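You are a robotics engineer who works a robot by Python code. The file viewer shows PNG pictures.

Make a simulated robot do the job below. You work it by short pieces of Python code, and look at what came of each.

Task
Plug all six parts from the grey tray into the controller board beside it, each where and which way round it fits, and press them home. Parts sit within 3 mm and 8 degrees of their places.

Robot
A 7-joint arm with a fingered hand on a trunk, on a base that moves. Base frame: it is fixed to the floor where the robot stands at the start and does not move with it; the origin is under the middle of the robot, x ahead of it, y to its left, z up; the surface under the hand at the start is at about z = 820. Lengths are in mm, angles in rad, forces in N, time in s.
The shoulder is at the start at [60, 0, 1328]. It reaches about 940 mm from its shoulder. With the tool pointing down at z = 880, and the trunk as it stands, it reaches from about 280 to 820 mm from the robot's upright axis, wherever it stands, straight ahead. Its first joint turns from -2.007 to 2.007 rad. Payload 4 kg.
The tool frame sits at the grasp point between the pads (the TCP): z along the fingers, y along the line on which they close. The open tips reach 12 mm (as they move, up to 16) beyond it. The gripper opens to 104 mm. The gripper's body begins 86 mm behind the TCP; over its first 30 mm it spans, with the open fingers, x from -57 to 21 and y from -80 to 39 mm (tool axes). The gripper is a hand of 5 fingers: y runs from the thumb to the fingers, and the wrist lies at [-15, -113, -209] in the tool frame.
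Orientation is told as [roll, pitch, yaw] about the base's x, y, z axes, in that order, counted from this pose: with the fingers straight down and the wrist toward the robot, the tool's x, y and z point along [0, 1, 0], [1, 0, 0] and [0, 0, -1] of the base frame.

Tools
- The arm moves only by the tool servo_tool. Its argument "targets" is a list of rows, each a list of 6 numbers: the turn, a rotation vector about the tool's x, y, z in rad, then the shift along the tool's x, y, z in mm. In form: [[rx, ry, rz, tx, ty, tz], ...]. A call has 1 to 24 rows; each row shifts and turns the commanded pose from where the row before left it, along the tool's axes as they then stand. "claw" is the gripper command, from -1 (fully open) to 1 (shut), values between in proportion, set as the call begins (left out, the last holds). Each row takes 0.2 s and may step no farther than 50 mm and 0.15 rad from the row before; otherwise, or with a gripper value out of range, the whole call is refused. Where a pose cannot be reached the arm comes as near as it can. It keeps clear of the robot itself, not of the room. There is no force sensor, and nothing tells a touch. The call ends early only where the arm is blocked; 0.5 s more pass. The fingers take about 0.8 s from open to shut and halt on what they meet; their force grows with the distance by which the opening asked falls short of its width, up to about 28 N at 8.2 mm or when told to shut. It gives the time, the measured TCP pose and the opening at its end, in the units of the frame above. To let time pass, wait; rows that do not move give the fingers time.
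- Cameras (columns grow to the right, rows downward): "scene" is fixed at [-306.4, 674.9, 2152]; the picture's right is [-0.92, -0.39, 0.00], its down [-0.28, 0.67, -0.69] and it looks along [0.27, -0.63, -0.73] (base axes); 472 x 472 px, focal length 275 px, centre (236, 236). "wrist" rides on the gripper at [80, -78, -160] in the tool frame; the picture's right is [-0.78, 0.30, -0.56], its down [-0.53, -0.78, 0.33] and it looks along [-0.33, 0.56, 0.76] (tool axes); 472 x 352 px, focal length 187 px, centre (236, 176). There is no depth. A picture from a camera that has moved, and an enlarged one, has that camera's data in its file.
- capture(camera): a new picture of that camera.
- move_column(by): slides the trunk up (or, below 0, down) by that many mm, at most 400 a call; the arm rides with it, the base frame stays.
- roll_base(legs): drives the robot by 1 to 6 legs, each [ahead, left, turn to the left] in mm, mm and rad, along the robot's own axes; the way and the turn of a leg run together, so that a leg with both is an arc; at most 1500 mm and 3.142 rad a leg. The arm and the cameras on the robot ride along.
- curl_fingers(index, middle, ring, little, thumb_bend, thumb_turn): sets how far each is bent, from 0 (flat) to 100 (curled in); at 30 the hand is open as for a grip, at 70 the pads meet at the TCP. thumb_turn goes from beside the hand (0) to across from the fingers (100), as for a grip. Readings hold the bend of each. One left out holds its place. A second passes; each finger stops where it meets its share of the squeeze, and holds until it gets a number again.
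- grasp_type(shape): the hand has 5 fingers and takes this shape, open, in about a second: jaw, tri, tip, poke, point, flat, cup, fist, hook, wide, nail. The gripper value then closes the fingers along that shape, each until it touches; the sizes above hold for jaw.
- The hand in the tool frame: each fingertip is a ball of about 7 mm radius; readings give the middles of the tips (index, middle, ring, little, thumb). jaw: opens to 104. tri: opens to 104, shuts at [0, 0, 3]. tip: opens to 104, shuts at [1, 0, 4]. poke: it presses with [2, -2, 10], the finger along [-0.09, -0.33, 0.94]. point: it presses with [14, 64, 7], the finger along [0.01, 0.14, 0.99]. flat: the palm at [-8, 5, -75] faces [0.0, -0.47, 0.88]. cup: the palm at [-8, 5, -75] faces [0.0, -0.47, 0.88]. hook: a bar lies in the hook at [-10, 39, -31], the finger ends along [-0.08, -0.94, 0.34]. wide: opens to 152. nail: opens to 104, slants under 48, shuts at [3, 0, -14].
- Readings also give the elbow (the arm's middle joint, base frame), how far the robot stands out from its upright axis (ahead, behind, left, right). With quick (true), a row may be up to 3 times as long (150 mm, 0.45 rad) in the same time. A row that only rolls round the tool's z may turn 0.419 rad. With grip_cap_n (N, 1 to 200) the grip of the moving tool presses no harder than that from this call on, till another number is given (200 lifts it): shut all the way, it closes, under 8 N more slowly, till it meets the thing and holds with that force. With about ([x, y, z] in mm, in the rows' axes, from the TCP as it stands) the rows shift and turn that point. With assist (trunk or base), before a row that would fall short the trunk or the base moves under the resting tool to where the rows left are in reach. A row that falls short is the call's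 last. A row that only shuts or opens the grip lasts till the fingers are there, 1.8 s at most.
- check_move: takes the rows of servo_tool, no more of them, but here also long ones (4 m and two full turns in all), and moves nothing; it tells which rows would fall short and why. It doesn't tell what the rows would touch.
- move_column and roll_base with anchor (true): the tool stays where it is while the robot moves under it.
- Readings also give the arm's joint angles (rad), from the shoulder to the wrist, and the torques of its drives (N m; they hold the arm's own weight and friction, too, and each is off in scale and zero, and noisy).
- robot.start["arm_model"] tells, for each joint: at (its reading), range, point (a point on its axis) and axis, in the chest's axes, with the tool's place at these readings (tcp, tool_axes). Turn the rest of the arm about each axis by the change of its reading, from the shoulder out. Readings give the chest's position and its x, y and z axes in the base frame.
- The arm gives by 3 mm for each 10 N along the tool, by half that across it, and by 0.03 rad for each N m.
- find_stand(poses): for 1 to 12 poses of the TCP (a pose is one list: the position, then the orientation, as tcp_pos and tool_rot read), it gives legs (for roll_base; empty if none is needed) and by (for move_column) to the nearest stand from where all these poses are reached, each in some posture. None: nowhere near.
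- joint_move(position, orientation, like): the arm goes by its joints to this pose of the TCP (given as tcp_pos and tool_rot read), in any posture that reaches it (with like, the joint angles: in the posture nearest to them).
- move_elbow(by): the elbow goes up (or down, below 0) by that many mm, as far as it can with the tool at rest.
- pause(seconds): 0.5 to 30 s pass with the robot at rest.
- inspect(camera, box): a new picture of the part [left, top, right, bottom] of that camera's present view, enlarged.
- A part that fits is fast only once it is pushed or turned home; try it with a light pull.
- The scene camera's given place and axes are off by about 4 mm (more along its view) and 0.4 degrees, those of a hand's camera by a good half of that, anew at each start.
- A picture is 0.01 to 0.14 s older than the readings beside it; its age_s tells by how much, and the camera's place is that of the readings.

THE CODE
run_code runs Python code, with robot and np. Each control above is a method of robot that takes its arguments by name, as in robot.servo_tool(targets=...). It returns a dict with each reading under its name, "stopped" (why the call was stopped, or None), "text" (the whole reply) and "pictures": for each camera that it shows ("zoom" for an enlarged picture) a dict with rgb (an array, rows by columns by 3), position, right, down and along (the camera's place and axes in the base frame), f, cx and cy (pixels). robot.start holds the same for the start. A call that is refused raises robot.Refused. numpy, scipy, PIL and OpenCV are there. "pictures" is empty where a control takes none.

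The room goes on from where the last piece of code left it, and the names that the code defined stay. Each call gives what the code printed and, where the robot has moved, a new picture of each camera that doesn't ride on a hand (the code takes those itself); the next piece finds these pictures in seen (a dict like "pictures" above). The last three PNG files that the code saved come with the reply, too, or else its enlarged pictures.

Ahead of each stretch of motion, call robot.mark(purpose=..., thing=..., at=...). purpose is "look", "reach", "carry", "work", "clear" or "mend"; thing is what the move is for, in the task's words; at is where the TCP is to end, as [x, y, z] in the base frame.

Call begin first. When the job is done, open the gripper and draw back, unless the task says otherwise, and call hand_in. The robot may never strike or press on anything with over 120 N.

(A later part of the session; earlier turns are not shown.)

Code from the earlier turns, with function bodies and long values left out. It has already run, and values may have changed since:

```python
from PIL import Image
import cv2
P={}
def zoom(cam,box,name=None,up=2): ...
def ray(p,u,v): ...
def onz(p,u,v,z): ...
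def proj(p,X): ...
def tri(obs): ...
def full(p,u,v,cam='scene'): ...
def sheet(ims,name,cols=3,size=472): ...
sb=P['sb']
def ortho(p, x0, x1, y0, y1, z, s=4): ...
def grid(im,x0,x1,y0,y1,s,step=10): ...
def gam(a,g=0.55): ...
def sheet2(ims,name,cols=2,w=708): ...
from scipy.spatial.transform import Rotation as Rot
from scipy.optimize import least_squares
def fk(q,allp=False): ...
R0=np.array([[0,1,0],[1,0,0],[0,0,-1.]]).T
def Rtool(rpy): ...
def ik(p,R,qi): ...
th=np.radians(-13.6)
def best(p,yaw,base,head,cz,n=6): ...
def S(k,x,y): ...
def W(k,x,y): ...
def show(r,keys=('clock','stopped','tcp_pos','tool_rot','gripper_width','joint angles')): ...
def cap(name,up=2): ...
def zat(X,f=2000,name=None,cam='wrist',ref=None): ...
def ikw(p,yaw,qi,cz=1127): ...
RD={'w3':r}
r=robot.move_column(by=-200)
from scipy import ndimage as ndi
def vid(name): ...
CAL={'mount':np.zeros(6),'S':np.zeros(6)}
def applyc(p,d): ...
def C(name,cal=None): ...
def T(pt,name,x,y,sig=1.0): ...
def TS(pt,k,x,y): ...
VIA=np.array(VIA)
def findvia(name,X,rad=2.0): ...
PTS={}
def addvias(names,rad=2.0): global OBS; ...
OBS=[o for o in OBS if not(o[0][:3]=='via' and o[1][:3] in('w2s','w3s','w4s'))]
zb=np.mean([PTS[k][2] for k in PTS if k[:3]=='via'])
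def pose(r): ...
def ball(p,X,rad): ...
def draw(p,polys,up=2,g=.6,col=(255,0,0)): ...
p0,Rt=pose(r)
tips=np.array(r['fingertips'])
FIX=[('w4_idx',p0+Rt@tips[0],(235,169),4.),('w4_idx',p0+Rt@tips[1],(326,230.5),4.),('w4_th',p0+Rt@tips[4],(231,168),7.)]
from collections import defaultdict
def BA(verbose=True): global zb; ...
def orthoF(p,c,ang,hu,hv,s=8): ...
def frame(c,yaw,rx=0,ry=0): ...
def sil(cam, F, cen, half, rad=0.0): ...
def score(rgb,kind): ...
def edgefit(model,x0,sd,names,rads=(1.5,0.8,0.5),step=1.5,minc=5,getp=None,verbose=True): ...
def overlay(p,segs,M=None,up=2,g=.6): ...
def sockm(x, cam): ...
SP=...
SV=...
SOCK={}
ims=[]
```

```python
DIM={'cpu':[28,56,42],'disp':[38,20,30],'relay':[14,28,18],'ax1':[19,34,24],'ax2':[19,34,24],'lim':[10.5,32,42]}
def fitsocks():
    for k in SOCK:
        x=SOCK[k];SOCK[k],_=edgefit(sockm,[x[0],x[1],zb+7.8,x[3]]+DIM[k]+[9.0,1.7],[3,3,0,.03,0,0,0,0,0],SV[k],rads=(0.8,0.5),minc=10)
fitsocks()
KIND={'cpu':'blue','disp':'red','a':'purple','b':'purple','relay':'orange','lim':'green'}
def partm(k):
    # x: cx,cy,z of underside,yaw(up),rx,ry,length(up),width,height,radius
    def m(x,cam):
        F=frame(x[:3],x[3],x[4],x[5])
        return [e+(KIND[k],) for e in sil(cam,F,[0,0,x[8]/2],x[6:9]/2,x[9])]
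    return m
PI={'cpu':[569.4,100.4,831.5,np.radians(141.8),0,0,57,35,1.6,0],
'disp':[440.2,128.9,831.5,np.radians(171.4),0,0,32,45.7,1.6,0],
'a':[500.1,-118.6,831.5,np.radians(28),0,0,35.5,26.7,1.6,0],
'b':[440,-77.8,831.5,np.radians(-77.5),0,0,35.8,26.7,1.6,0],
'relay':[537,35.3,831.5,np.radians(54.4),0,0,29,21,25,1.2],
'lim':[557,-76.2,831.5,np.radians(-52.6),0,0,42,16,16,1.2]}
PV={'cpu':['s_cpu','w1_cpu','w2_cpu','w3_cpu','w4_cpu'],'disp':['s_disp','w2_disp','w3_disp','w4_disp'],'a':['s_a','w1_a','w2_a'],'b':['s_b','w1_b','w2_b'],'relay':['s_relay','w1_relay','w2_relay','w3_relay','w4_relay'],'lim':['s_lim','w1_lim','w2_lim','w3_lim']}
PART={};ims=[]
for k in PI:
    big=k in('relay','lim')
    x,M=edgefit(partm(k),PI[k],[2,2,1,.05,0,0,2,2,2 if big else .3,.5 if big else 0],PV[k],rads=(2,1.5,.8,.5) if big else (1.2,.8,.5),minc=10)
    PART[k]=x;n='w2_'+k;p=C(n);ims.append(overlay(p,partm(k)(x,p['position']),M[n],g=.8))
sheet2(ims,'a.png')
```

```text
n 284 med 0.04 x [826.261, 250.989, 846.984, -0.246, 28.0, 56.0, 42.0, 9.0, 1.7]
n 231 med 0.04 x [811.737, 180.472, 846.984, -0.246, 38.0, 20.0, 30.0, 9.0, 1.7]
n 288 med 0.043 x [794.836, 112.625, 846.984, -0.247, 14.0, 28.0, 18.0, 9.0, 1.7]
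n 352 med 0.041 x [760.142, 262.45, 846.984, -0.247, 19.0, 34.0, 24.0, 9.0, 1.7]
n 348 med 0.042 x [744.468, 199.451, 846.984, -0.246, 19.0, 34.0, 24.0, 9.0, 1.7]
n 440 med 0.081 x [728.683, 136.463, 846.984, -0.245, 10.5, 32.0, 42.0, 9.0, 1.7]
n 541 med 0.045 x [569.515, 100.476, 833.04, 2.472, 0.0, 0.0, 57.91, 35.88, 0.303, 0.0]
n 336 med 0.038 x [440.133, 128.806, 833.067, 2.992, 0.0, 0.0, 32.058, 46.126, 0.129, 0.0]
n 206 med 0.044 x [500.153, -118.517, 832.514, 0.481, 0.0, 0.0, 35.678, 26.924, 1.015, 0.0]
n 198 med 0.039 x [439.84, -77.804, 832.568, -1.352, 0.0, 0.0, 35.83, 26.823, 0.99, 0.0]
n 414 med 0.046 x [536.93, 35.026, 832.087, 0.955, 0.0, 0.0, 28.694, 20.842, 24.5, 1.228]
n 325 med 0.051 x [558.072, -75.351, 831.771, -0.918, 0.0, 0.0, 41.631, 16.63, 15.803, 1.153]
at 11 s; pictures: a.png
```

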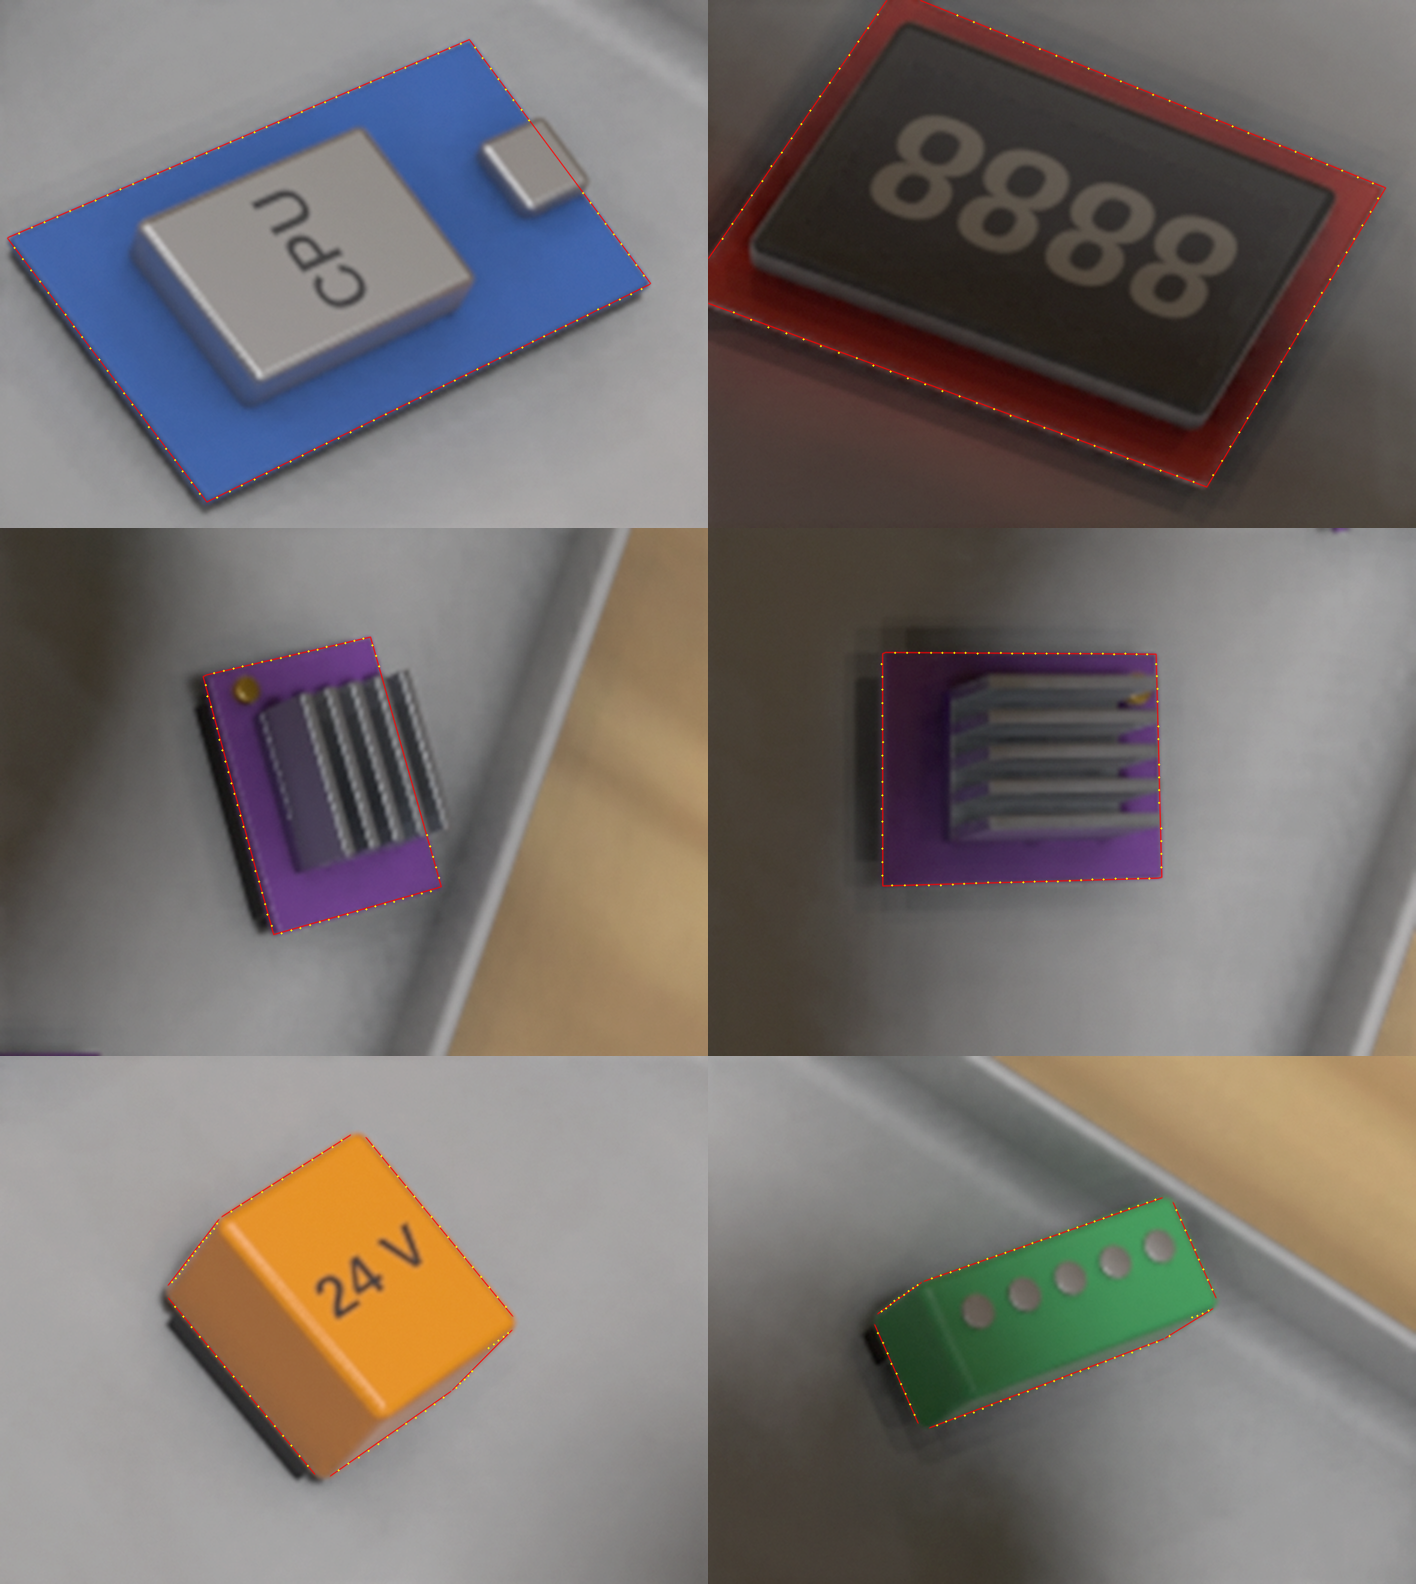

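```python
_score=score
def score(rgb,kind): return -_score(rgb,kind[1:]) if kind[0]=='-' else _score(rgb,kind)
ZP=833.3
def bodym(k):
    def m(x,cam):
        F=frame([PART[k][0],PART[k][1],ZP],PART[k][3])
        return [e+('-'+KIND[k],) for e in sil(cam,F,[x[0],x[1],x[4]/2],x[2:5]/2,x[5])]
    return m
BODY={};ims=[]
for k,x0 in {'cpu':[5,0,27,22,9,1],'disp':[0,0,24,39,9,1],'a':[0,0,22,17,14,0],'b':[0,0,22,17,14,0]}.items():
    x,M=edgefit(bodym(k),x0,[2,1,2,2,2,.3 if x0[5] else 0],PV[k],rads=(1.5,1,.6),minc=10);BODY[k]=x
    n='w2_'+k;p=C(n);ims.append(overlay(p,bodym(k)(x,p['position']),M[n],g=.8))
sheet2(ims,'a.png')
HD={'cpu':(28,52,38),'disp':(38,26,16),'relay':(14,24,14),'a':(19,30,20),'b':(19,30,20),'lim':(10.5,38,28)}
def hdrsegs(k,F,cam,h=7.):
    sp,L1,L2=HD[k]
    return sil(cam,F,[0,sp/2,-h/2],[L1/2,2.5,h/2])+sil(cam,F,[0,-sp/2,-h/2],[L2/2,2.5,h/2])
ims=[]
for k,n in [('cpu','w1_cpu'),('lim','w1_lim'),('relay','w2_relay'),('a','w2_a'),('b','w1_b'),('lim','w2_lim')]:
    p=C(n);ims.append(overlay(p,hdrsegs(k,frame([PART[k][0],PART[k][1],831.7],PART[k][3]),p['position']),g=.45))
sheet2(ims,'b.png')
```

```text
n 268 med 0.056 x [5.23, -0.156, 26.685, 21.89, 8.939, 0.539]
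n 255 med 0.059 x [-0.051, -0.166, 24.231, 40.395, 8.908, 1.718]
n 128 med 0.105 x [0.143, -0.355, 22.079, 17.377, 13.22, 0.0]
n 106 med 0.055 x [-0.229, 0.076, 21.243, 17.709, 14.633, 0.0]
at 11 s; pictures: a.png, b.png
```

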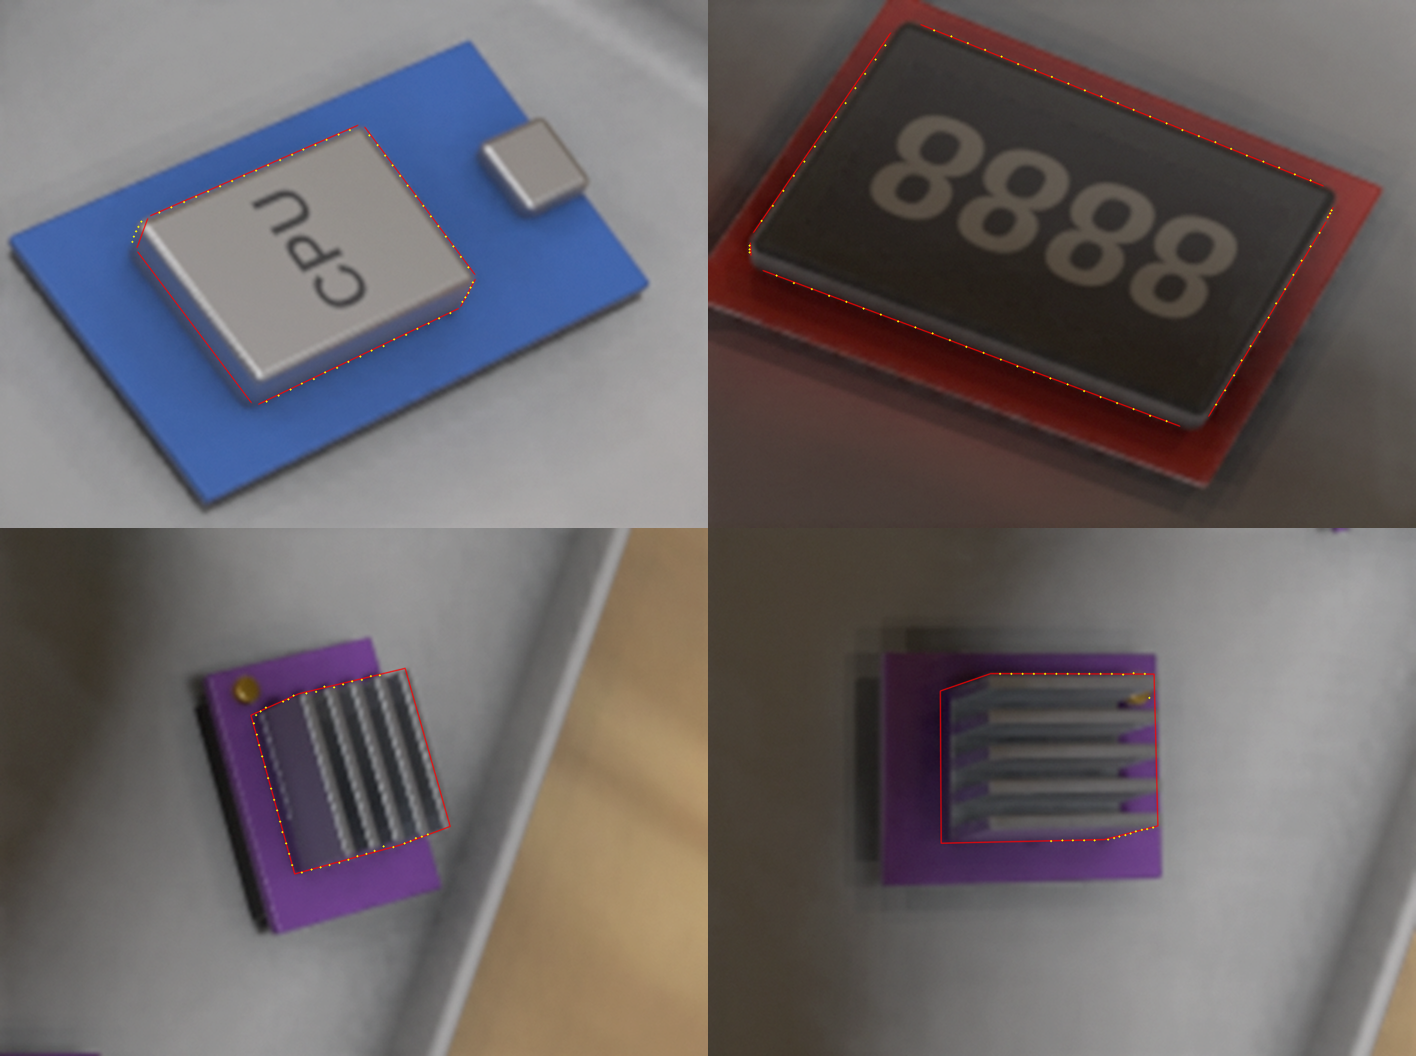

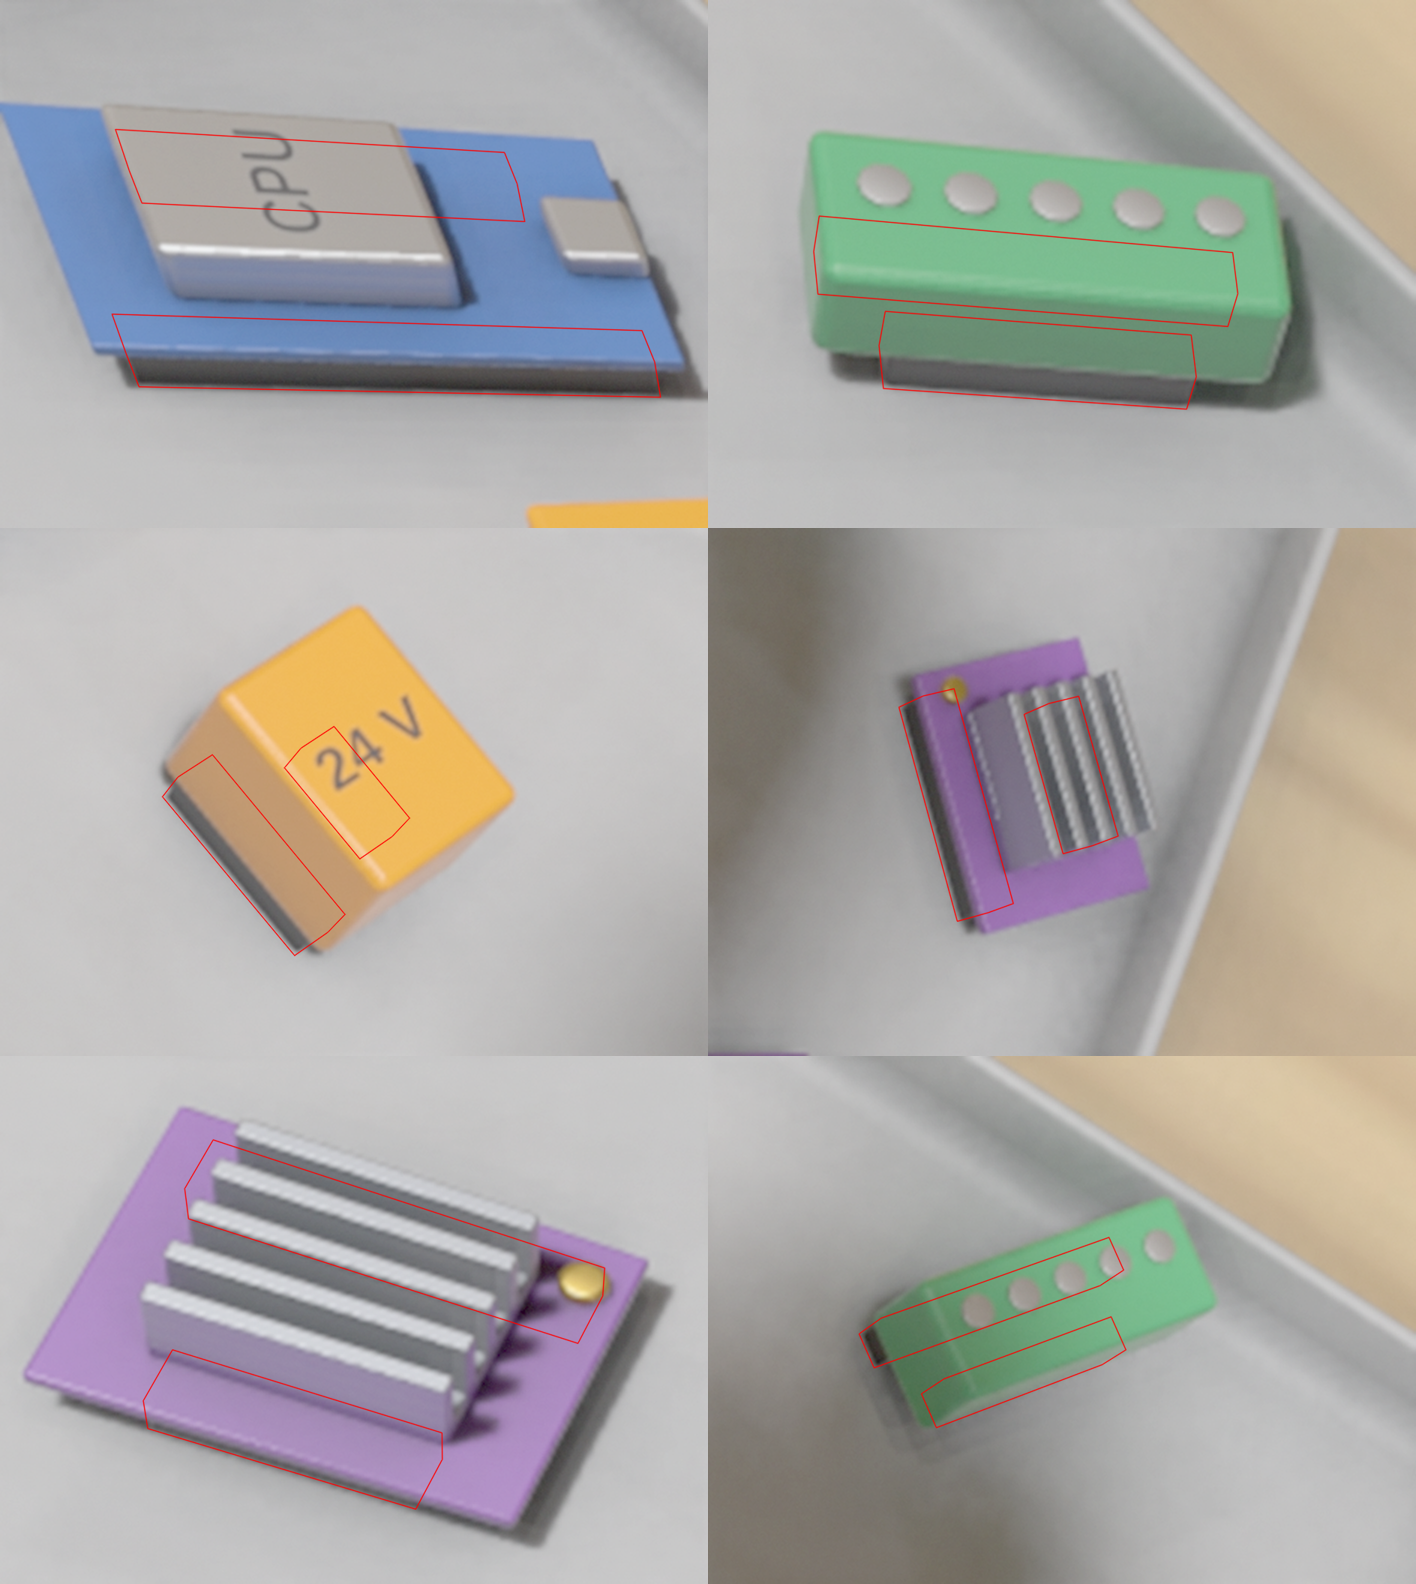

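```python
from scipy.spatial.transform import Slerp
def rows_from(p,R,poses):
    rows=[]
    for q,Rq in poses:
        rows.append([float(v) for v in np.r_[Rot.from_matrix(R.T@Rq).as_rotvec(),R.T@(q-p)]]);p,R=q,Rq
    return rows
def ease(n,k=0.6):
    t=np.arange(1,n+1)/n;return (1-k)*t+k*(3*t**2-2*t**3)
def line(p,R,q,Rq,n,k=0.6):
    w=Rot.from_matrix(Rq@R.T).as_rotvec()
    return [(p+(q-p)*s,Rot.from_rotvec(w*s).as_matrix()@R) for s in ease(n,k)]
def claw(w): return float(1-w/52)
def run(poses,**kw):
    global r
    p,R=pose(r);r=robot.servo_tool(targets=rows_from(p,R,poses),**kw);show(r)
    q,Rq=pose(r);print(' miss',(q-poses[-1][0]).round(2),(1e3*Rot.from_matrix(Rq@poses[-1][1].T).as_rotvec()).round(1));return r
def Ry(yaw): return Rtool([0,0,yaw])
k='cpu';up=PART[k][3];eu=np.array([np.cos(up),np.sin(up),0])
G=np.array([*PART[k][:2],0])+5.2*eu;psi=up-np.pi/2;print(G,np.degrees(psi))
robot.mark(purpose='reach',thing='CPU module',at=[G[0],G[1],843.5])
run(line(*pose(r),G+[0,0,862],Ry(psi),5),claw=claw(33));print(r['fingertips'],r['bend'])
NV=[4]
def newview():
    NV[0]+=1;v='w%d'%NV[0];RD[v]=r;P[v]=robot.capture(camera='wrist')['pictures']['wrist'];return v
def tipsw(r):
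    p,R=pose(r);return p+np.array(r['fingertips'])@R.T
v=newview();n=v+'_cpu';zat([*PART[k][:2],838],850,n,ref=P[v]);p=C(n)
Image.fromarray(draw(p,[proj(p,np.array(s[1:3])) for s in partm(k)(PART[k],p['position'])]+[ball(p,tipsw(r)[j],7) for j in(0,1,4)])).save('a.png')
```

```text
[565.43775175 103.70443664   0.        ] 51.628425713798634
{'clock': 12.6, 'stopped': None, 'tcp_pos': [564.8, 104.1, 861.1], 'tool_rot': [-0.002, 0.003, 0.899], 'gripper_width': 33.1, 'joint angles': [0.696, 0.913, 0.243, 1.576, 0.62, 0.84, -2.136]}
 miss [-0.64  0.4  -0.9 ] [-3.6  0.3 -2.1]
[[8.1, 22.3, 3.8], [-9.2, 22.0, 3.6], [-25.3, -6.4, -55.7], [-36.4, -8.3, -61.8], [0.6, -23.8, 1.8]] [58.0, 58.0, 95.0, 97.0, 57.0, 100.0]
at 13 s; pictures: scene, a.png
```

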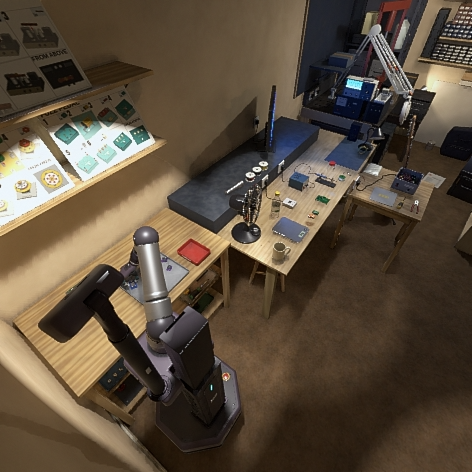

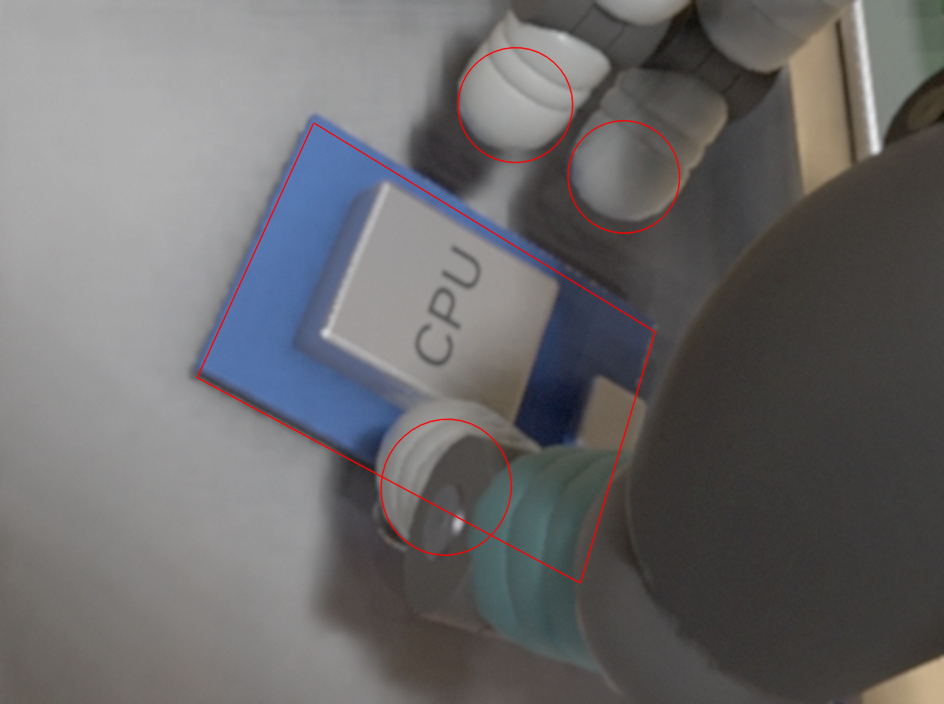

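```python
rr=robot.capture(camera='wrist');print([k for k in rr.keys()]);print(rr['text'])
print(P[v]['position'],P[n]['position'],rr['pictures']['wrist']['position'])
p0_,R_=pose(r);print(p0_+R_@[80,-78,-160])
for w in ['w3','w4']:
    p0_,R_=pose(RD[w]);print(R_.T@(P[w]['position']-p0_),R_.T@P[w]['along'],R_.T@P[w]['right'])
p0_,R_=pose(r);print(R_.T@(P[v]['position']-p0_),R_.T@P[v]['along'],R_.T@P[v]['right'])
x,M=edgefit(partm('cpu'),PART['cpu'],[2,2,0,.05,0,0,0,0,0,0],[n],rads=(1.8,1,.5),minc=10)
print(x-PART['cpu'])
x,M=edgefit(partm('cpu'),PART['cpu'],[2,2,2,.05,0,0,0,0,0,0],[n],rads=(1.8,1,.5),minc=10)
print(x-PART['cpu'])
```

```text
['stopped', 'text', 'taken', 'pictures']
taken
[ 451.9   95.2 1023.9] [ 451.9   95.2 1023.9] [ 451.9   95.2 1023.9]
[ 453.68528171   93.41511802 1021.17296048]
[  82.57175615  -78.33934078 -160.19273633] [-0.3349891   0.55673276  0.76020978] [-0.77592466  0.29465797 -0.55770309]
[  82.23499318  -78.45381611 -161.59398081] [-0.33556115  0.55616435  0.76030806] [-0.77586225  0.29473654 -0.55790292]
[  82.502786    -77.72229332 -162.73289595] [-0.33369846  0.55630943  0.76110341] [-0.7755581   0.29691517 -0.55704326]
n 81 med 0.069 x [569.826, 101.897, 833.04, 2.475, 0.0, 0.0, 57.91, 35.88, 0.303, 0.0]
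[0.31168534 1.42078714 0.         0.00357919 0.         0.
 0.         0.         0.         0.        ]
n 81 med 0.037 x [569.165, 101.677, 834.283, 2.474, 0.0, 0.0, 57.91, 35.88, 0.303, 0.0]
[-0.34941366  1.20050561  1.24274174  0.00229746  0.          0.
  0.          0.          0.          0.        ]
at 13 s; pictures: none, as the robot has not moved
```

```python
PN=[0.7,0.001]
def BA(verbose=True):
    global zb
    vs=defaultdict(set)
    for o in OBS:vs[o[0]].add(vid(o[1]))
    names=[k for k in vs if len(vs[k])>1];obs=[o for o in OBS if o[0] in names]
    views=sorted({vid(o[1]) for o in obs}-{'S'});keys=['mount','S']+views
    X0=[PTS[k] if k in PTS else tri([(C(o[1]),o[2],o[3]) for o in obs if o[0]==k])[0] for k in names]
    isv=np.array([k.startswith('via') for k in names])
    pr=np.concatenate([[2.3]*3+[.0042]*3,[4,4,8]+[.007]*3]+[[PN[0]]*3+[PN[1]]*3]*len(views))
    by=defaultdict(list)
    for o in obs:by[o[1]].append(o)
    G={n:(np.array([names.index(o[0]) for o in L]),np.array([o[2:4] for o in L]),np.array([o[4] for o in L])) for n,L in by.items()}
    nc=len(pr)
    def f(x):
        cal={k:(x[:nc]*pr)[6*i:6*i+6] for i,k in enumerate(keys)};X=x[nc:].reshape(-1,3)
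        res=[]
        for n,(ix,uv,sg) in G.items():
            e=((proj(C(n,cal),X[ix])-uv)/sg[:,None]).ravel();res.append(e/(1+(e/3)**2)**.25)
        return np.concatenate(res+[x[:nc],(X[isv,2]-X[isv,2].mean())/.03])
    x0=np.r_[np.concatenate([CAL.get(k,np.zeros(6)) for k in keys])/pr,np.ravel(X0)]
    s=least_squares(f,x0,method='lm');x=s.x
    cov=np.linalg.inv(s.jac.T@s.jac);sd=np.sqrt(np.diag(cov))
    for i,k in enumerate(keys):
        CAL[k]=(x[:nc]*pr)[6*i:6*i+6]
        if verbose:print(k,CAL[k][:3].round(2),(CAL[k][3:]*1e3).round(1),'sd',(sd[:nc]*pr)[6*i:6*i+3].round(2))
    for i,k in enumerate(names):
        PTS[k]=x[nc:].reshape(-1,3)[i]
        if verbose and not isv[i]:print(k,PTS[k].round(2),end=' ')
    zb=np.mean([PTS[k][2] for k in names if k[:3]=='via'])
    print('\nrms',np.sqrt(np.mean(s.fun**2)).round(2),'via z',zb.round(2))
    for i in range(len(VIA)):
        if 'via%d'%i in names: VIA[i]=PTS['via%d'%i]
OBS+=[('c4','w5_cpu',314/2,114/2,1.),('c3','w5_cpu',196/2,374/2,1.),('c1','w5_cpu',658/2,324/2,1.5)]
BA()
RD['w0']=robot.start;P['w0']=P['w1_cpu']
for w in ['w0','w3','w4','w5']:
    p0_,R_=pose(RD[w]);c=C(w);print(w,(R_.T@(c['position']-p0_)).round(2),(R_.T@c['along']).round(4),(R_.T@c['right']).round(4))
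# camera place on the hand from the fingertips alone
Rc=np.mean([pose(RD[w])[1].T@np.stack([C(w)['right'],C(w)['down'],C(w)['along']],1) for w in['w0','w3','w4','w5']],0)
tp=np.array(r['fingertips'])
ob=[('w4_idx',tips[0],(235,169)),('w4_idx',tips[1],(326,230.5)),('w4_th',tips[4],(231,168)),('w5_cpu',tp[0],(257,49)),('w5_cpu',tp[1],(312,84)),('w5_cpu',tp[4],(222,235))]
A=np.zeros((3,3));b=np.zeros(3)
for n_,X,(u_,v_) in ob:
    d=Rc@[(u_-P[n_]['cx'])/P[n_]['f'],(v_-P[n_]['cy'])/P[n_]['f'],1];d/=np.linalg.norm(d);M_=np.eye(3)-np.outer(d,d);A+=M_;b+=M_@X
print('from tips',np.linalg.solve(A,b))
```

```text
mount [ 0.48  1.11 -0.91] [ 3.6 -1.   0.1] sd [1.3  1.03 1.72]
S [-0.29  2.85 -0.74] [-1.9  0.2  9.1] sd [2.32 2.12 3.3 ]
w0 [-0.06 -0.53 -0.22] [0.7 0.  0.2] sd [0.59 0.58 0.55]
w2 [ 0.14  0.34 -0.  ] [-0.9 -0.  -0.2] sd [0.55 0.61 0.52]
w3 [ 0.5   0.51 -0.11] [-0.1  0.  -0.1] sd [0.47 0.47 0.43]
w4 [-0.53 -0.73 -0.27] [ 0.9 -0.  -0. ] sd [0.46 0.44 0.49]
w5 [-0.01  0.51  0.52] [-0.3 -0.   0.1] sd [0.47 0.47 0.64]
c1 [602.32  97.   834.63] c2 [580.24  69.16 834.27] c3 [535.11 104.85 834.21] c4 [556.62 132.57 835.43] dFL [458.65 149.34 834.51] dNL [427.24 154.14 834.64] dNR [420.5  109.01 834.24] dFR [451.93 104.27 833.79] l5 [568.24 -85.26 849.  ] l1 [550.03 -61.5  849.12] a1 [509.05 -97.72 834.67] a2 [ 477.75 -114.28  833.95] a3 [ 490.31 -137.96  834.36] a4 [ 521.58 -121.26  834.53] b1 [456.35 -91.68 834.26] b2 [448.67 -56.74 833.95] b3 [422.58 -62.64 834.07] b4 [430.48 -97.65 833.98] 
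rms 0.29 via z 840.44
w0 [  80.68  -79.83 -161.44] [-0.3324  0.5578  0.7605] [-0.7765  0.2957 -0.5564]
w3 [  81.29  -79.88 -160.97] [-0.3323  0.5592  0.7595] [-0.7763  0.2952 -0.557 ]
w4 [  82.47  -79.42 -162.34] [-0.3323  0.5593  0.7594] [-0.7762  0.2953 -0.5571]
w5 [  81.4   -79.05 -162.75] [-0.3311  0.5585  0.7605] [-0.776   0.2973 -0.5562]
from tips [  80.80095038  -79.55717201 -162.0421247 ]
at 13 s; pictures: none, as the robot has not moved
```

```python
CT=np.array([81.0,-79.5,-162.0]);u_,_,vt=np.linalg.svd(Rc);Rc=u_@vt
def tcp_of(w):
    c=C(w);R=np.stack([c['right'],c['down'],c['along']],1)@Rc.T;return c['position']-R@CT,R
for k in SOCK:
    x=SOCK[k];SOCK[k],_=edgefit(sockm,[x[0]-.9,x[1]+.3,zb+7.8,x[3]]+DIM[k]+[9.0,1.7],[3,3,0,.03,0,0,0,0,0],SV[k],rads=(1.2,0.8,0.5),minc=10)
PV['cpu'].append('w5_cpu')
for k in PART:
    x=PART[k].copy();x[:3]+=[-.6,.6,1.2];big=k in('relay','lim')
    PART[k],M=edgefit(partm(k),x,[2,2,1,.05,0,0,1,1,1 if big else 0,.3 if big else 0],PV[k],rads=(1.2,.8,.5),minc=10)
print(tcp_of('w5')[0],r['tcp_pos'])
```

```text
n 284 med 0.041 x [824.796, 251.358, 848.239, -0.246, 28.0, 56.0, 42.0, 9.0, 1.7]
n 234 med 0.045 x [810.356, 180.973, 848.239, -0.246, 38.0, 20.0, 30.0, 9.0, 1.7]
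n 284 med 0.042 x [793.495, 113.238, 848.239, -0.246, 14.0, 28.0, 18.0, 9.0, 1.7]
n 348 med 0.043 x [758.828, 262.747, 848.239, -0.246, 19.0, 34.0, 24.0, 9.0, 1.7]
n 348 med 0.045 x [743.219, 199.852, 848.239, -0.245, 19.0, 34.0, 24.0, 9.0, 1.7]
n 436 med 0.081 x [727.5, 136.98, 848.239, -0.244, 10.5, 32.0, 42.0, 9.0, 1.7]
n 613 med 0.074 x [568.69, 100.954, 834.321, 2.472, 0.0, 0.0, 57.804, 35.802, 0.303, 0.0]
n 334 med 0.039 x [439.545, 129.104, 834.358, 2.993, 0.0, 0.0, 31.988, 46.059, 0.129, 0.0]
n 206 med 0.047 x [499.682, -117.744, 833.651, 0.481, 0.0, 0.0, 35.607, 26.882, 1.015, 0.0]
n 198 med 0.04 x [439.43, -77.138, 833.734, -1.351, 0.0, 0.0, 35.759, 26.781, 0.99, 0.0]
n 414 med 0.048 x [536.242, 35.567, 833.305, 0.956, 0.0, 0.0, 28.633, 20.814, 24.477, 1.226]
n 325 med 0.05 x [557.448, -74.588, 832.944, -0.917, 0.0, 0.0, 41.543, 16.591, 15.769, 1.129]
[564.63584938 104.76707275 861.76139375] [564.8, 104.1, 861.1]
at 13 s; pictures: none, as the robot has not moved
```

```python
def Rt_(yaw,tilt=0): return Ry(yaw)@Rot.from_rotvec([tilt,0,0]).as_matrix()
def runv(w,poses_fn,**kw):
    # moves from the pose that the camera gives for view w
    global r
    p,R=tcp_of(w) if isinstance(w,str) else w
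    poses=poses_fn(p,R);r=robot.servo_tool(targets=rows_from(p,R,poses),**kw);show(r)
    q,Rq=pose(r);print(' miss',(q-poses[-1][0]).round(2),(1e3*Rot.from_matrix(Rq@poses[-1][1].T).as_rotvec()).round(1));return poses[-1]
k='cpu';up=PART[k][3];eu=np.array([np.cos(up),np.sin(up),0]);psi=up-np.pi/2
Rg=Rt_(psi,-.045);G=np.array([*PART[k][:2],844.0])+5.2*eu+Ry(psi)@[.3,.7,0]
runv('w5',lambda p,R:line(p,R,G,Rg,4))
v=newview();n=v+'_cpu';zat([*PART[k][:2],838],850,n,ref=P[v])
def camfit(v,items,pn=(0.7,0.001),rads=(1.8,1,.5),minc=10,vias=()):
    # corrects the pose of view v from things of known place: items = [(picture, model, x)]
    d=np.zeros(6);CAL[v]=d
    for rad in rads:
        D=[]
        for n,model,x in items:
            sd=np.zeros(len(x));sd[0]=1e-6
            _,M=edgefit(model,x,sd,[n],rads=(rad,),minc=minc,verbose=False)
            E={e[0]:e for e in model(x,C(n)['position'])}
            if M[n]:D.append((n,np.array([uv for _,uv in M[n]]),np.array([E[k][1] for k,_ in M[n]]),np.array([E[k][2] for k,_ in M[n]])))
        VO=[]
        for n in vias:
            L=[(X,findvia(n,X,max(rad*1.3,1.))) for X in VIA];L=[l for l in L if l[1] is not None]
            if L:VO.append((n,np.array([l[0] for l in L]),np.array([l[1] for l in L])))
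        pr=np.array([pn[0]]*3+[pn[1]]*3)
        def f(y,flat=True):
            res=[]
            for n,uv,A,B in D:
                p=applyc(P[n],CAL['mount']+y*pr)
                dd=p['along']+np.outer((uv[:,0]-p['cx'])/p['f'],p['right'])+np.outer((uv[:,1]-p['cy'])/p['f'],p['down'])
                nn=np.cross(dd,B-A);nn/=np.linalg.norm(nn,axis=1)[:,None];res.append(((A-p['position'])*nn).sum(1)/.15)
            for n,X,uv in VO:
                p=applyc(P[n],CAL['mount']+y*pr);res.append(((proj(p,X)-uv)*((X-p['position'])@p['along'])[:,None]/p['f']).ravel()/.08)
            e=np.concatenate(res)
            return np.r_[np.sign(e)*np.sqrt(np.log1p(e**2)),y] if flat else e
        s=least_squares(f,CAL[v]/pr);CAL[v]=s.x*pr
    print(v,'cam',CAL[v][:3].round(2),(CAL[v][3:]*1e3).round(1),'n',sum(len(d[1]) for d in D),'vias',sum(len(o[1]) for o in VO),'med',np.median(abs(f(s.x,False))).round(2),'tcp',tcp_of(v)[0].round(2))
camfit(v,[(n,partm(k),PART[k])])
def tipsv(v):
    p,R=tcp_of(v);return p+np.array(RD[v]['fingertips'])@R.T
print(G,tipsv(v)[[0,1,4]].round(1))
p=C(n);Image.fromarray(draw(p,[proj(p,np.array(s[1:3])) for s in partm(k)(PART[k],p['position'])]+[ball(p,tipsv(v)[j],7) for j in(0,1,4)])).save('a.png')
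```

```text
{'clock': 13.9, 'stopped': None, 'tcp_pos': [565.4, 106.3, 844.1], 'tool_rot': [-0.001, -0.049, 0.899], 'gripper_width': 32.4, 'joint angles': [0.738, 0.977, 0.272, 1.555, 0.642, 0.841, -2.196]}
 miss [0.59 1.38 0.1 ] [ 2.5 -3.3 -2.6]
w6 cam [ 0.06 -0.25 -0.61] [ 0.3  0.1 -0.4] n 63 vias 0 med 0.28 tcp [565.3  104.98 842.84]
[564.81054291 104.9151982  844.        ] [[573.1 129.5 839.6]
 [587.2 116.5 840.1]
 [550.1  86.8 839.9]]
at 14 s; pictures: scene, a.png
```

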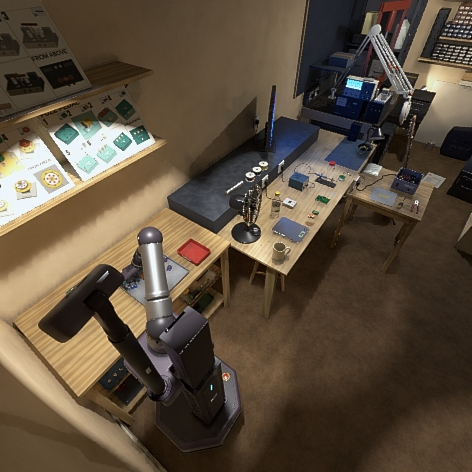

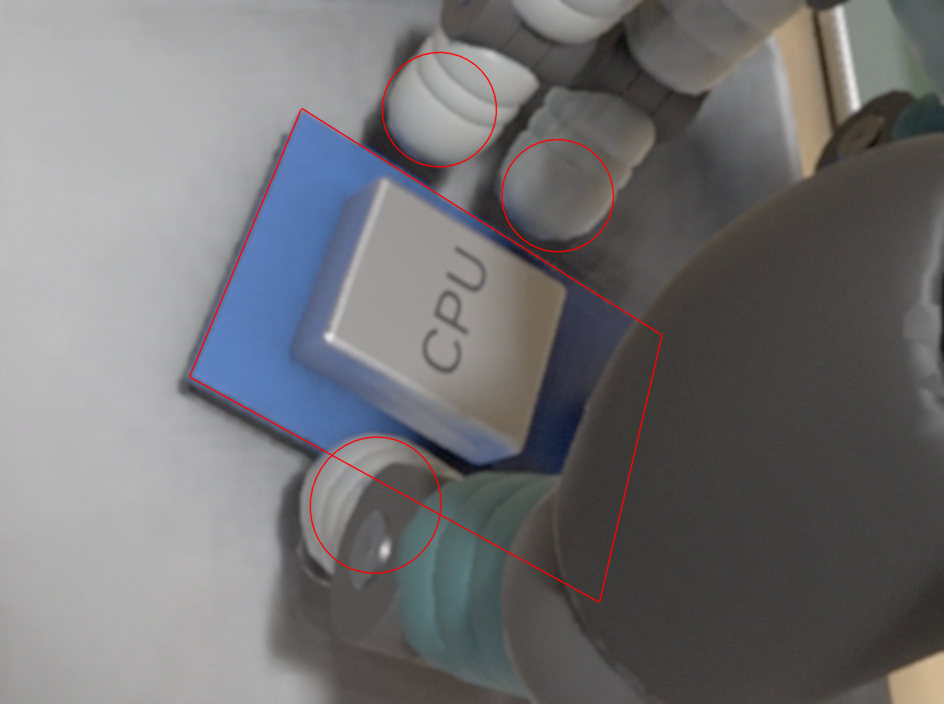

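```python
def rel(v,d,n=1,w=(0,0,0),**kw):
    return runv(v,lambda p,R:line(p,R,p+np.array(d,float),Rot.from_rotvec(w).as_matrix()@R,n),**kw)
rel(v,[-.3,0,1.3])
r=robot.servo_tool(targets=[[0,0,0,0,0,0]],claw=1,grip_cap_n=16);show(r);print(r['fingertips'])
v=newview();n=v+'_cpu';zat([*PART[k][:2],838],850,n,ref=P[v])
x,M=edgefit(partm(k),PART[k],[2,2,1,.05,.02,.02,0,0,0,0],[n],rads=(2,1,.5),minc=10)
print(x-PART[k],tcp_of(v)[0],tipsv(v)[[0,1,4]].round(1))
p=C(n);Image.fromarray(overlay(p,partm(k)(x,p['position']),M[n])).save('a.png')
```

```text
{'clock': 14.3, 'stopped': None, 'tcp_pos': [565.3, 104.1, 845.1], 'tool_rot': [-0.003, -0.049, 0.899], 'gripper_width': 32.4, 'joint angles': [0.74, 0.974, 0.274, 1.559, 0.642, 0.841, -2.196]}
 miss [ 0.3  -0.88  0.96] [-2.7 -2.  -1.2]
{'clock': 16.0, 'stopped': None, 'tcp_pos': [565.3, 104.1, 845.2], 'tool_rot': [0.0, -0.047, 0.899], 'gripper_width': 17.8, 'joint angles': [0.74, 0.974, 0.274, 1.559, 0.642, 0.841, -2.196]}
[[9.4, 15.2, 3.8], [-8.9, 14.8, 3.9], [-24.3, -7.0, -61.2], [-35.7, -8.3, -67.1], [0.0, -16.4, 2.9]]
n 50 med 0.005 x [568.548, 99.784, 834.655, 2.456, -0.016, 0.008, 57.804, 35.802, 0.303, 0.0]
[-0.14187908 -1.1699716   0.3339694  -0.01604658 -0.0162936   0.00782546
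  0.          0.          0.          0.        ] [565.59293032 104.63905824 843.46387883] [[567.8 122.5 840.4]
 [581.9 110.8 840.3]
 [555.5  91.9 839.8]]
at 16 s; pictures: scene, a.png
```

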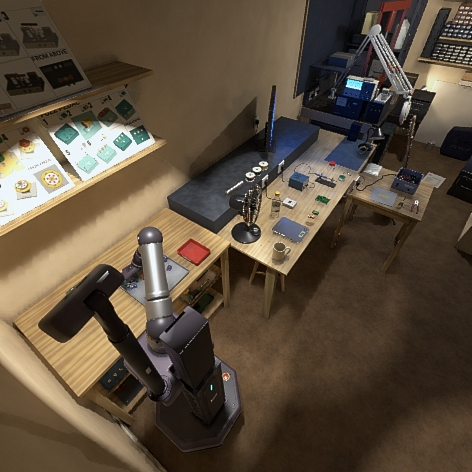

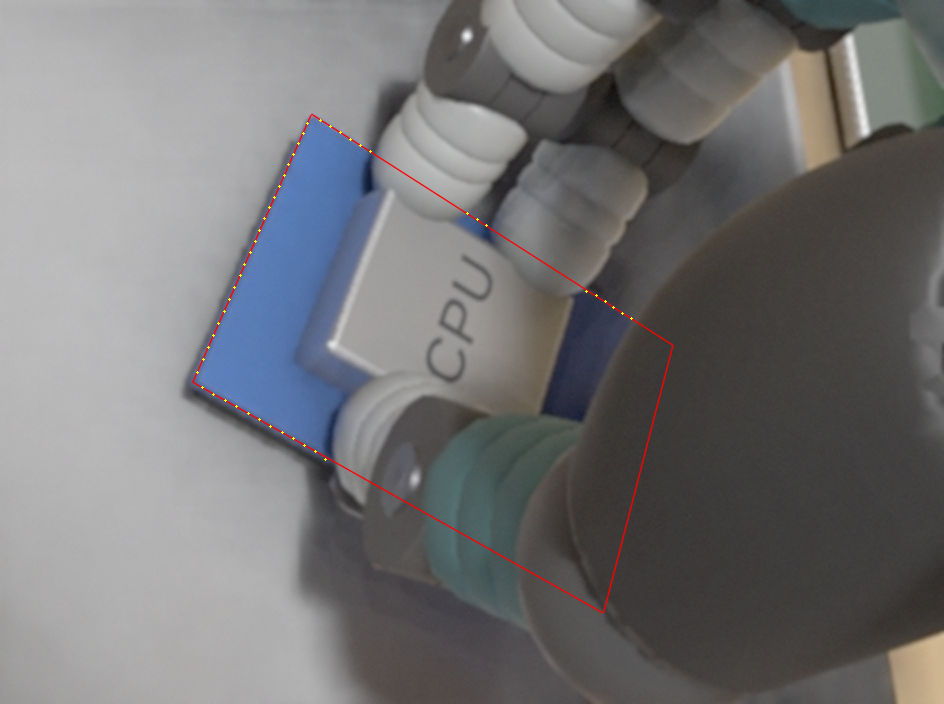

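```python
vg=v;xg=x.copy()
robot.mark(purpose='carry',thing='CPU module',at=[829.8,250,858])
rel(v,[0,0,40],4)
v=newview();n=v+'_cpu'
def inhand(x,v):
    p,R=tcp_of(v);o,Rp=frame(x[:3],x[3],x[4],x[5]);return R.T@(o-p),R.T@Rp
def fromhand(h,v,x):
    p,R=tcp_of(v);Rp=R@h[1];x=x.copy();x[:3]=p+R@h[0];x[3]=np.arctan2(Rp[1,0],Rp[0,0])
    w=Rot.from_matrix(Rot.from_euler('z',-x[3]).as_matrix()@Rp).as_rotvec();x[4:6]=w[:2];return x
h=inhand(xg,vg);x0=fromhand(h,v,xg)
zat(x0[:3]+[0,0,4],850,n,ref=P[v])
x,M=edgefit(partm(k),x0,[2,2,1,.05,.02,.02,0,0,0,0],[n],rads=(2,1,.5),minc=10)
print((x-x0)[:6].round(3),r['fingertips'])
p=C(n);Image.fromarray(overlay(p,partm(k)(x0,p['position']),M[n])).save('a.png')
```

```text
{'clock': 17.4, 'stopped': None, 'tcp_pos': [564.6, 107.8, 886.2], 'tool_rot': [0.0, -0.047, 0.899], 'gripper_width': 17.3, 'joint angles': [0.742, 0.88, 0.278, 1.583, 0.63, 0.895, -2.138]}
 miss [-0.99  3.16  2.74] [-1.7 -0.1  0.3]
n 50 med 0.032 x [568.325, 101.841, 876.56, 2.468, -0.013, 0.001, 57.804, 35.802, 0.303, 0.0]
[-0.371  0.246  0.182  0.008  0.003 -0.009] [[9.4, 15.2, 3.8], [-7.8, 14.5, 4.1], [-25.4, -3.7, -66.4], [-36.2, -6.3, -69.8], [0.0, -16.4, 2.9]]
at 17 s; pictures: scene, a.png
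```

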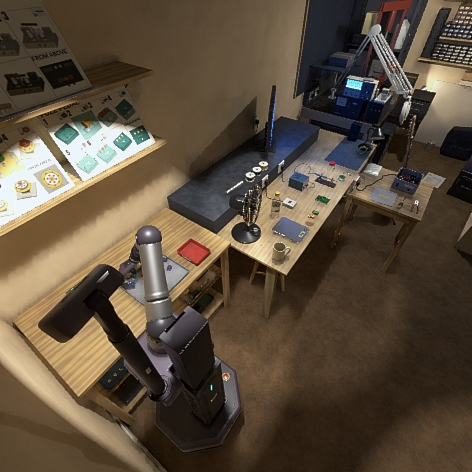

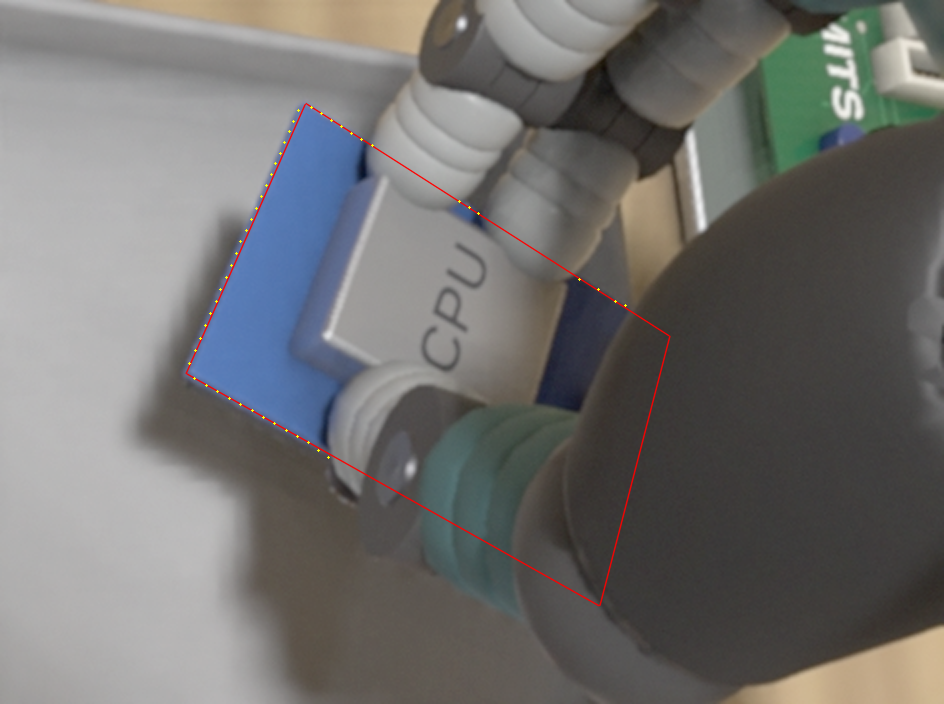

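```python
h=inhand(x,v);xh=x.copy()
ZS=zb+7.8
def target(sk,h,gap,flip=False,zoff=8.6):
    s=SOCK[sk];Rp=Rot.from_euler('z',-0.2458+(np.pi if flip else 0)).as_matrix()
    R=Rp@h[1].T;return np.array([s[0],s[1],ZS+gap+zoff])-R@h[0],R
def arc(p,R,q,Rq,n,lift=15,k=.5,dyaw=None):
    w=Rot.from_matrix(Rq@R.T).as_rotvec();out=[]
    if dyaw is not None and w[2]*dyaw<0: w=w*(1-2*np.pi/np.linalg.norm(w))
    for s in ease(n,k):
        out.append((p+(q-p)*s+[0,0,lift*np.sin(np.pi*s)],Rot.from_rotvec(w*s).as_matrix()@R))
    return out
q,Rq=target('cpu',h,9,zoff=8.3);print(q,Rot.from_matrix(Rq@R0.T).as_euler('xyz'),h[0])
p,R=tcp_of(v);print(p)
path=arc(p,R,q,Rq,24);rows=rows_from(p,R,path)
print(np.abs(np.linalg.norm(np.array(rows)[:,:3],axis=1)).max())
print(robot.check_move(targets=rows)['text'])
```

```text
[829.05255428 248.14246222 874.13287393] [ 1.55105336e-04 -3.53366042e-02 -1.81158882e+00] [-4.90211723 -2.40954447  8.51361994]
[565.71284159 106.45183431 885.17572582]
0.1411562621489796
every row is in reach
fingertips at the last pose, as now bent (base frame): [[834.0, 230.0, 872.0], [818.0, 234.0, 872.0], [806.0, 259.0, 941.0], [795.0, 264.0, 945.0], [833.0, 263.0, 872.0]]
at 17 s; pictures: scene
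```

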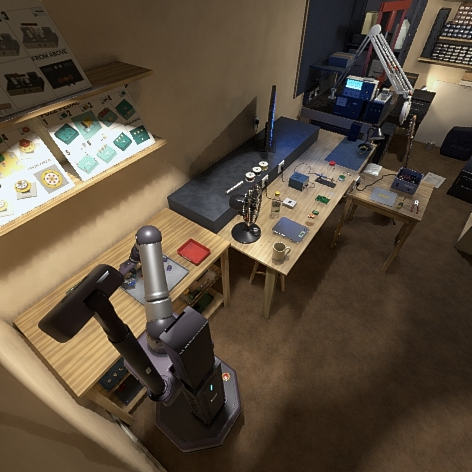

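```python
def boardpics(v,cs,f=620):
    L=[]
    for i,c in enumerate(cs): n=v+'_v%d'%i;zat(c,f,n,ref=P[v]);L.append(n)
    return L
runv(v,lambda p,R:path)
v=newview();Image.fromarray(P[v]['rgb']).resize((944,704),Image.LANCZOS).save('b.png')
n=v+'_cpu';x0=fromhand(h,v,xh);zat(x0[:3]+[0,0,-6],720,n,ref=P[v]);p=C(n)
Image.fromarray(overlay(p,partm(k)(x0,p['position'])+sockm(SOCK['cpu'],p['position']))).save('a.png')
print(r['fingertips'],r['elbow'])
```

```text
{'clock': 23.8, 'stopped': None, 'tcp_pos': [828.7, 247.8, 875.2], 'tool_rot': [0.002, -0.035, -1.805], 'gripper_width': 0.2, 'joint angles': [-0.166, 1.52, 0.719, 0.309, 1.778, -1.651, -1.166]}
 miss [-0.35 -0.34  1.07] [-0.1 -1.9  6.7]
[[8.3, 4.8, 3.6], [-10.0, 3.1, 3.6], [-25.2, -5.8, -64.5], [-36.2, -6.3, -69.8], [0.0, -1.6, 1.8]] [500.1, 321.1, 1146.7]
at 24 s; pictures: scene, b.png, a.png
```

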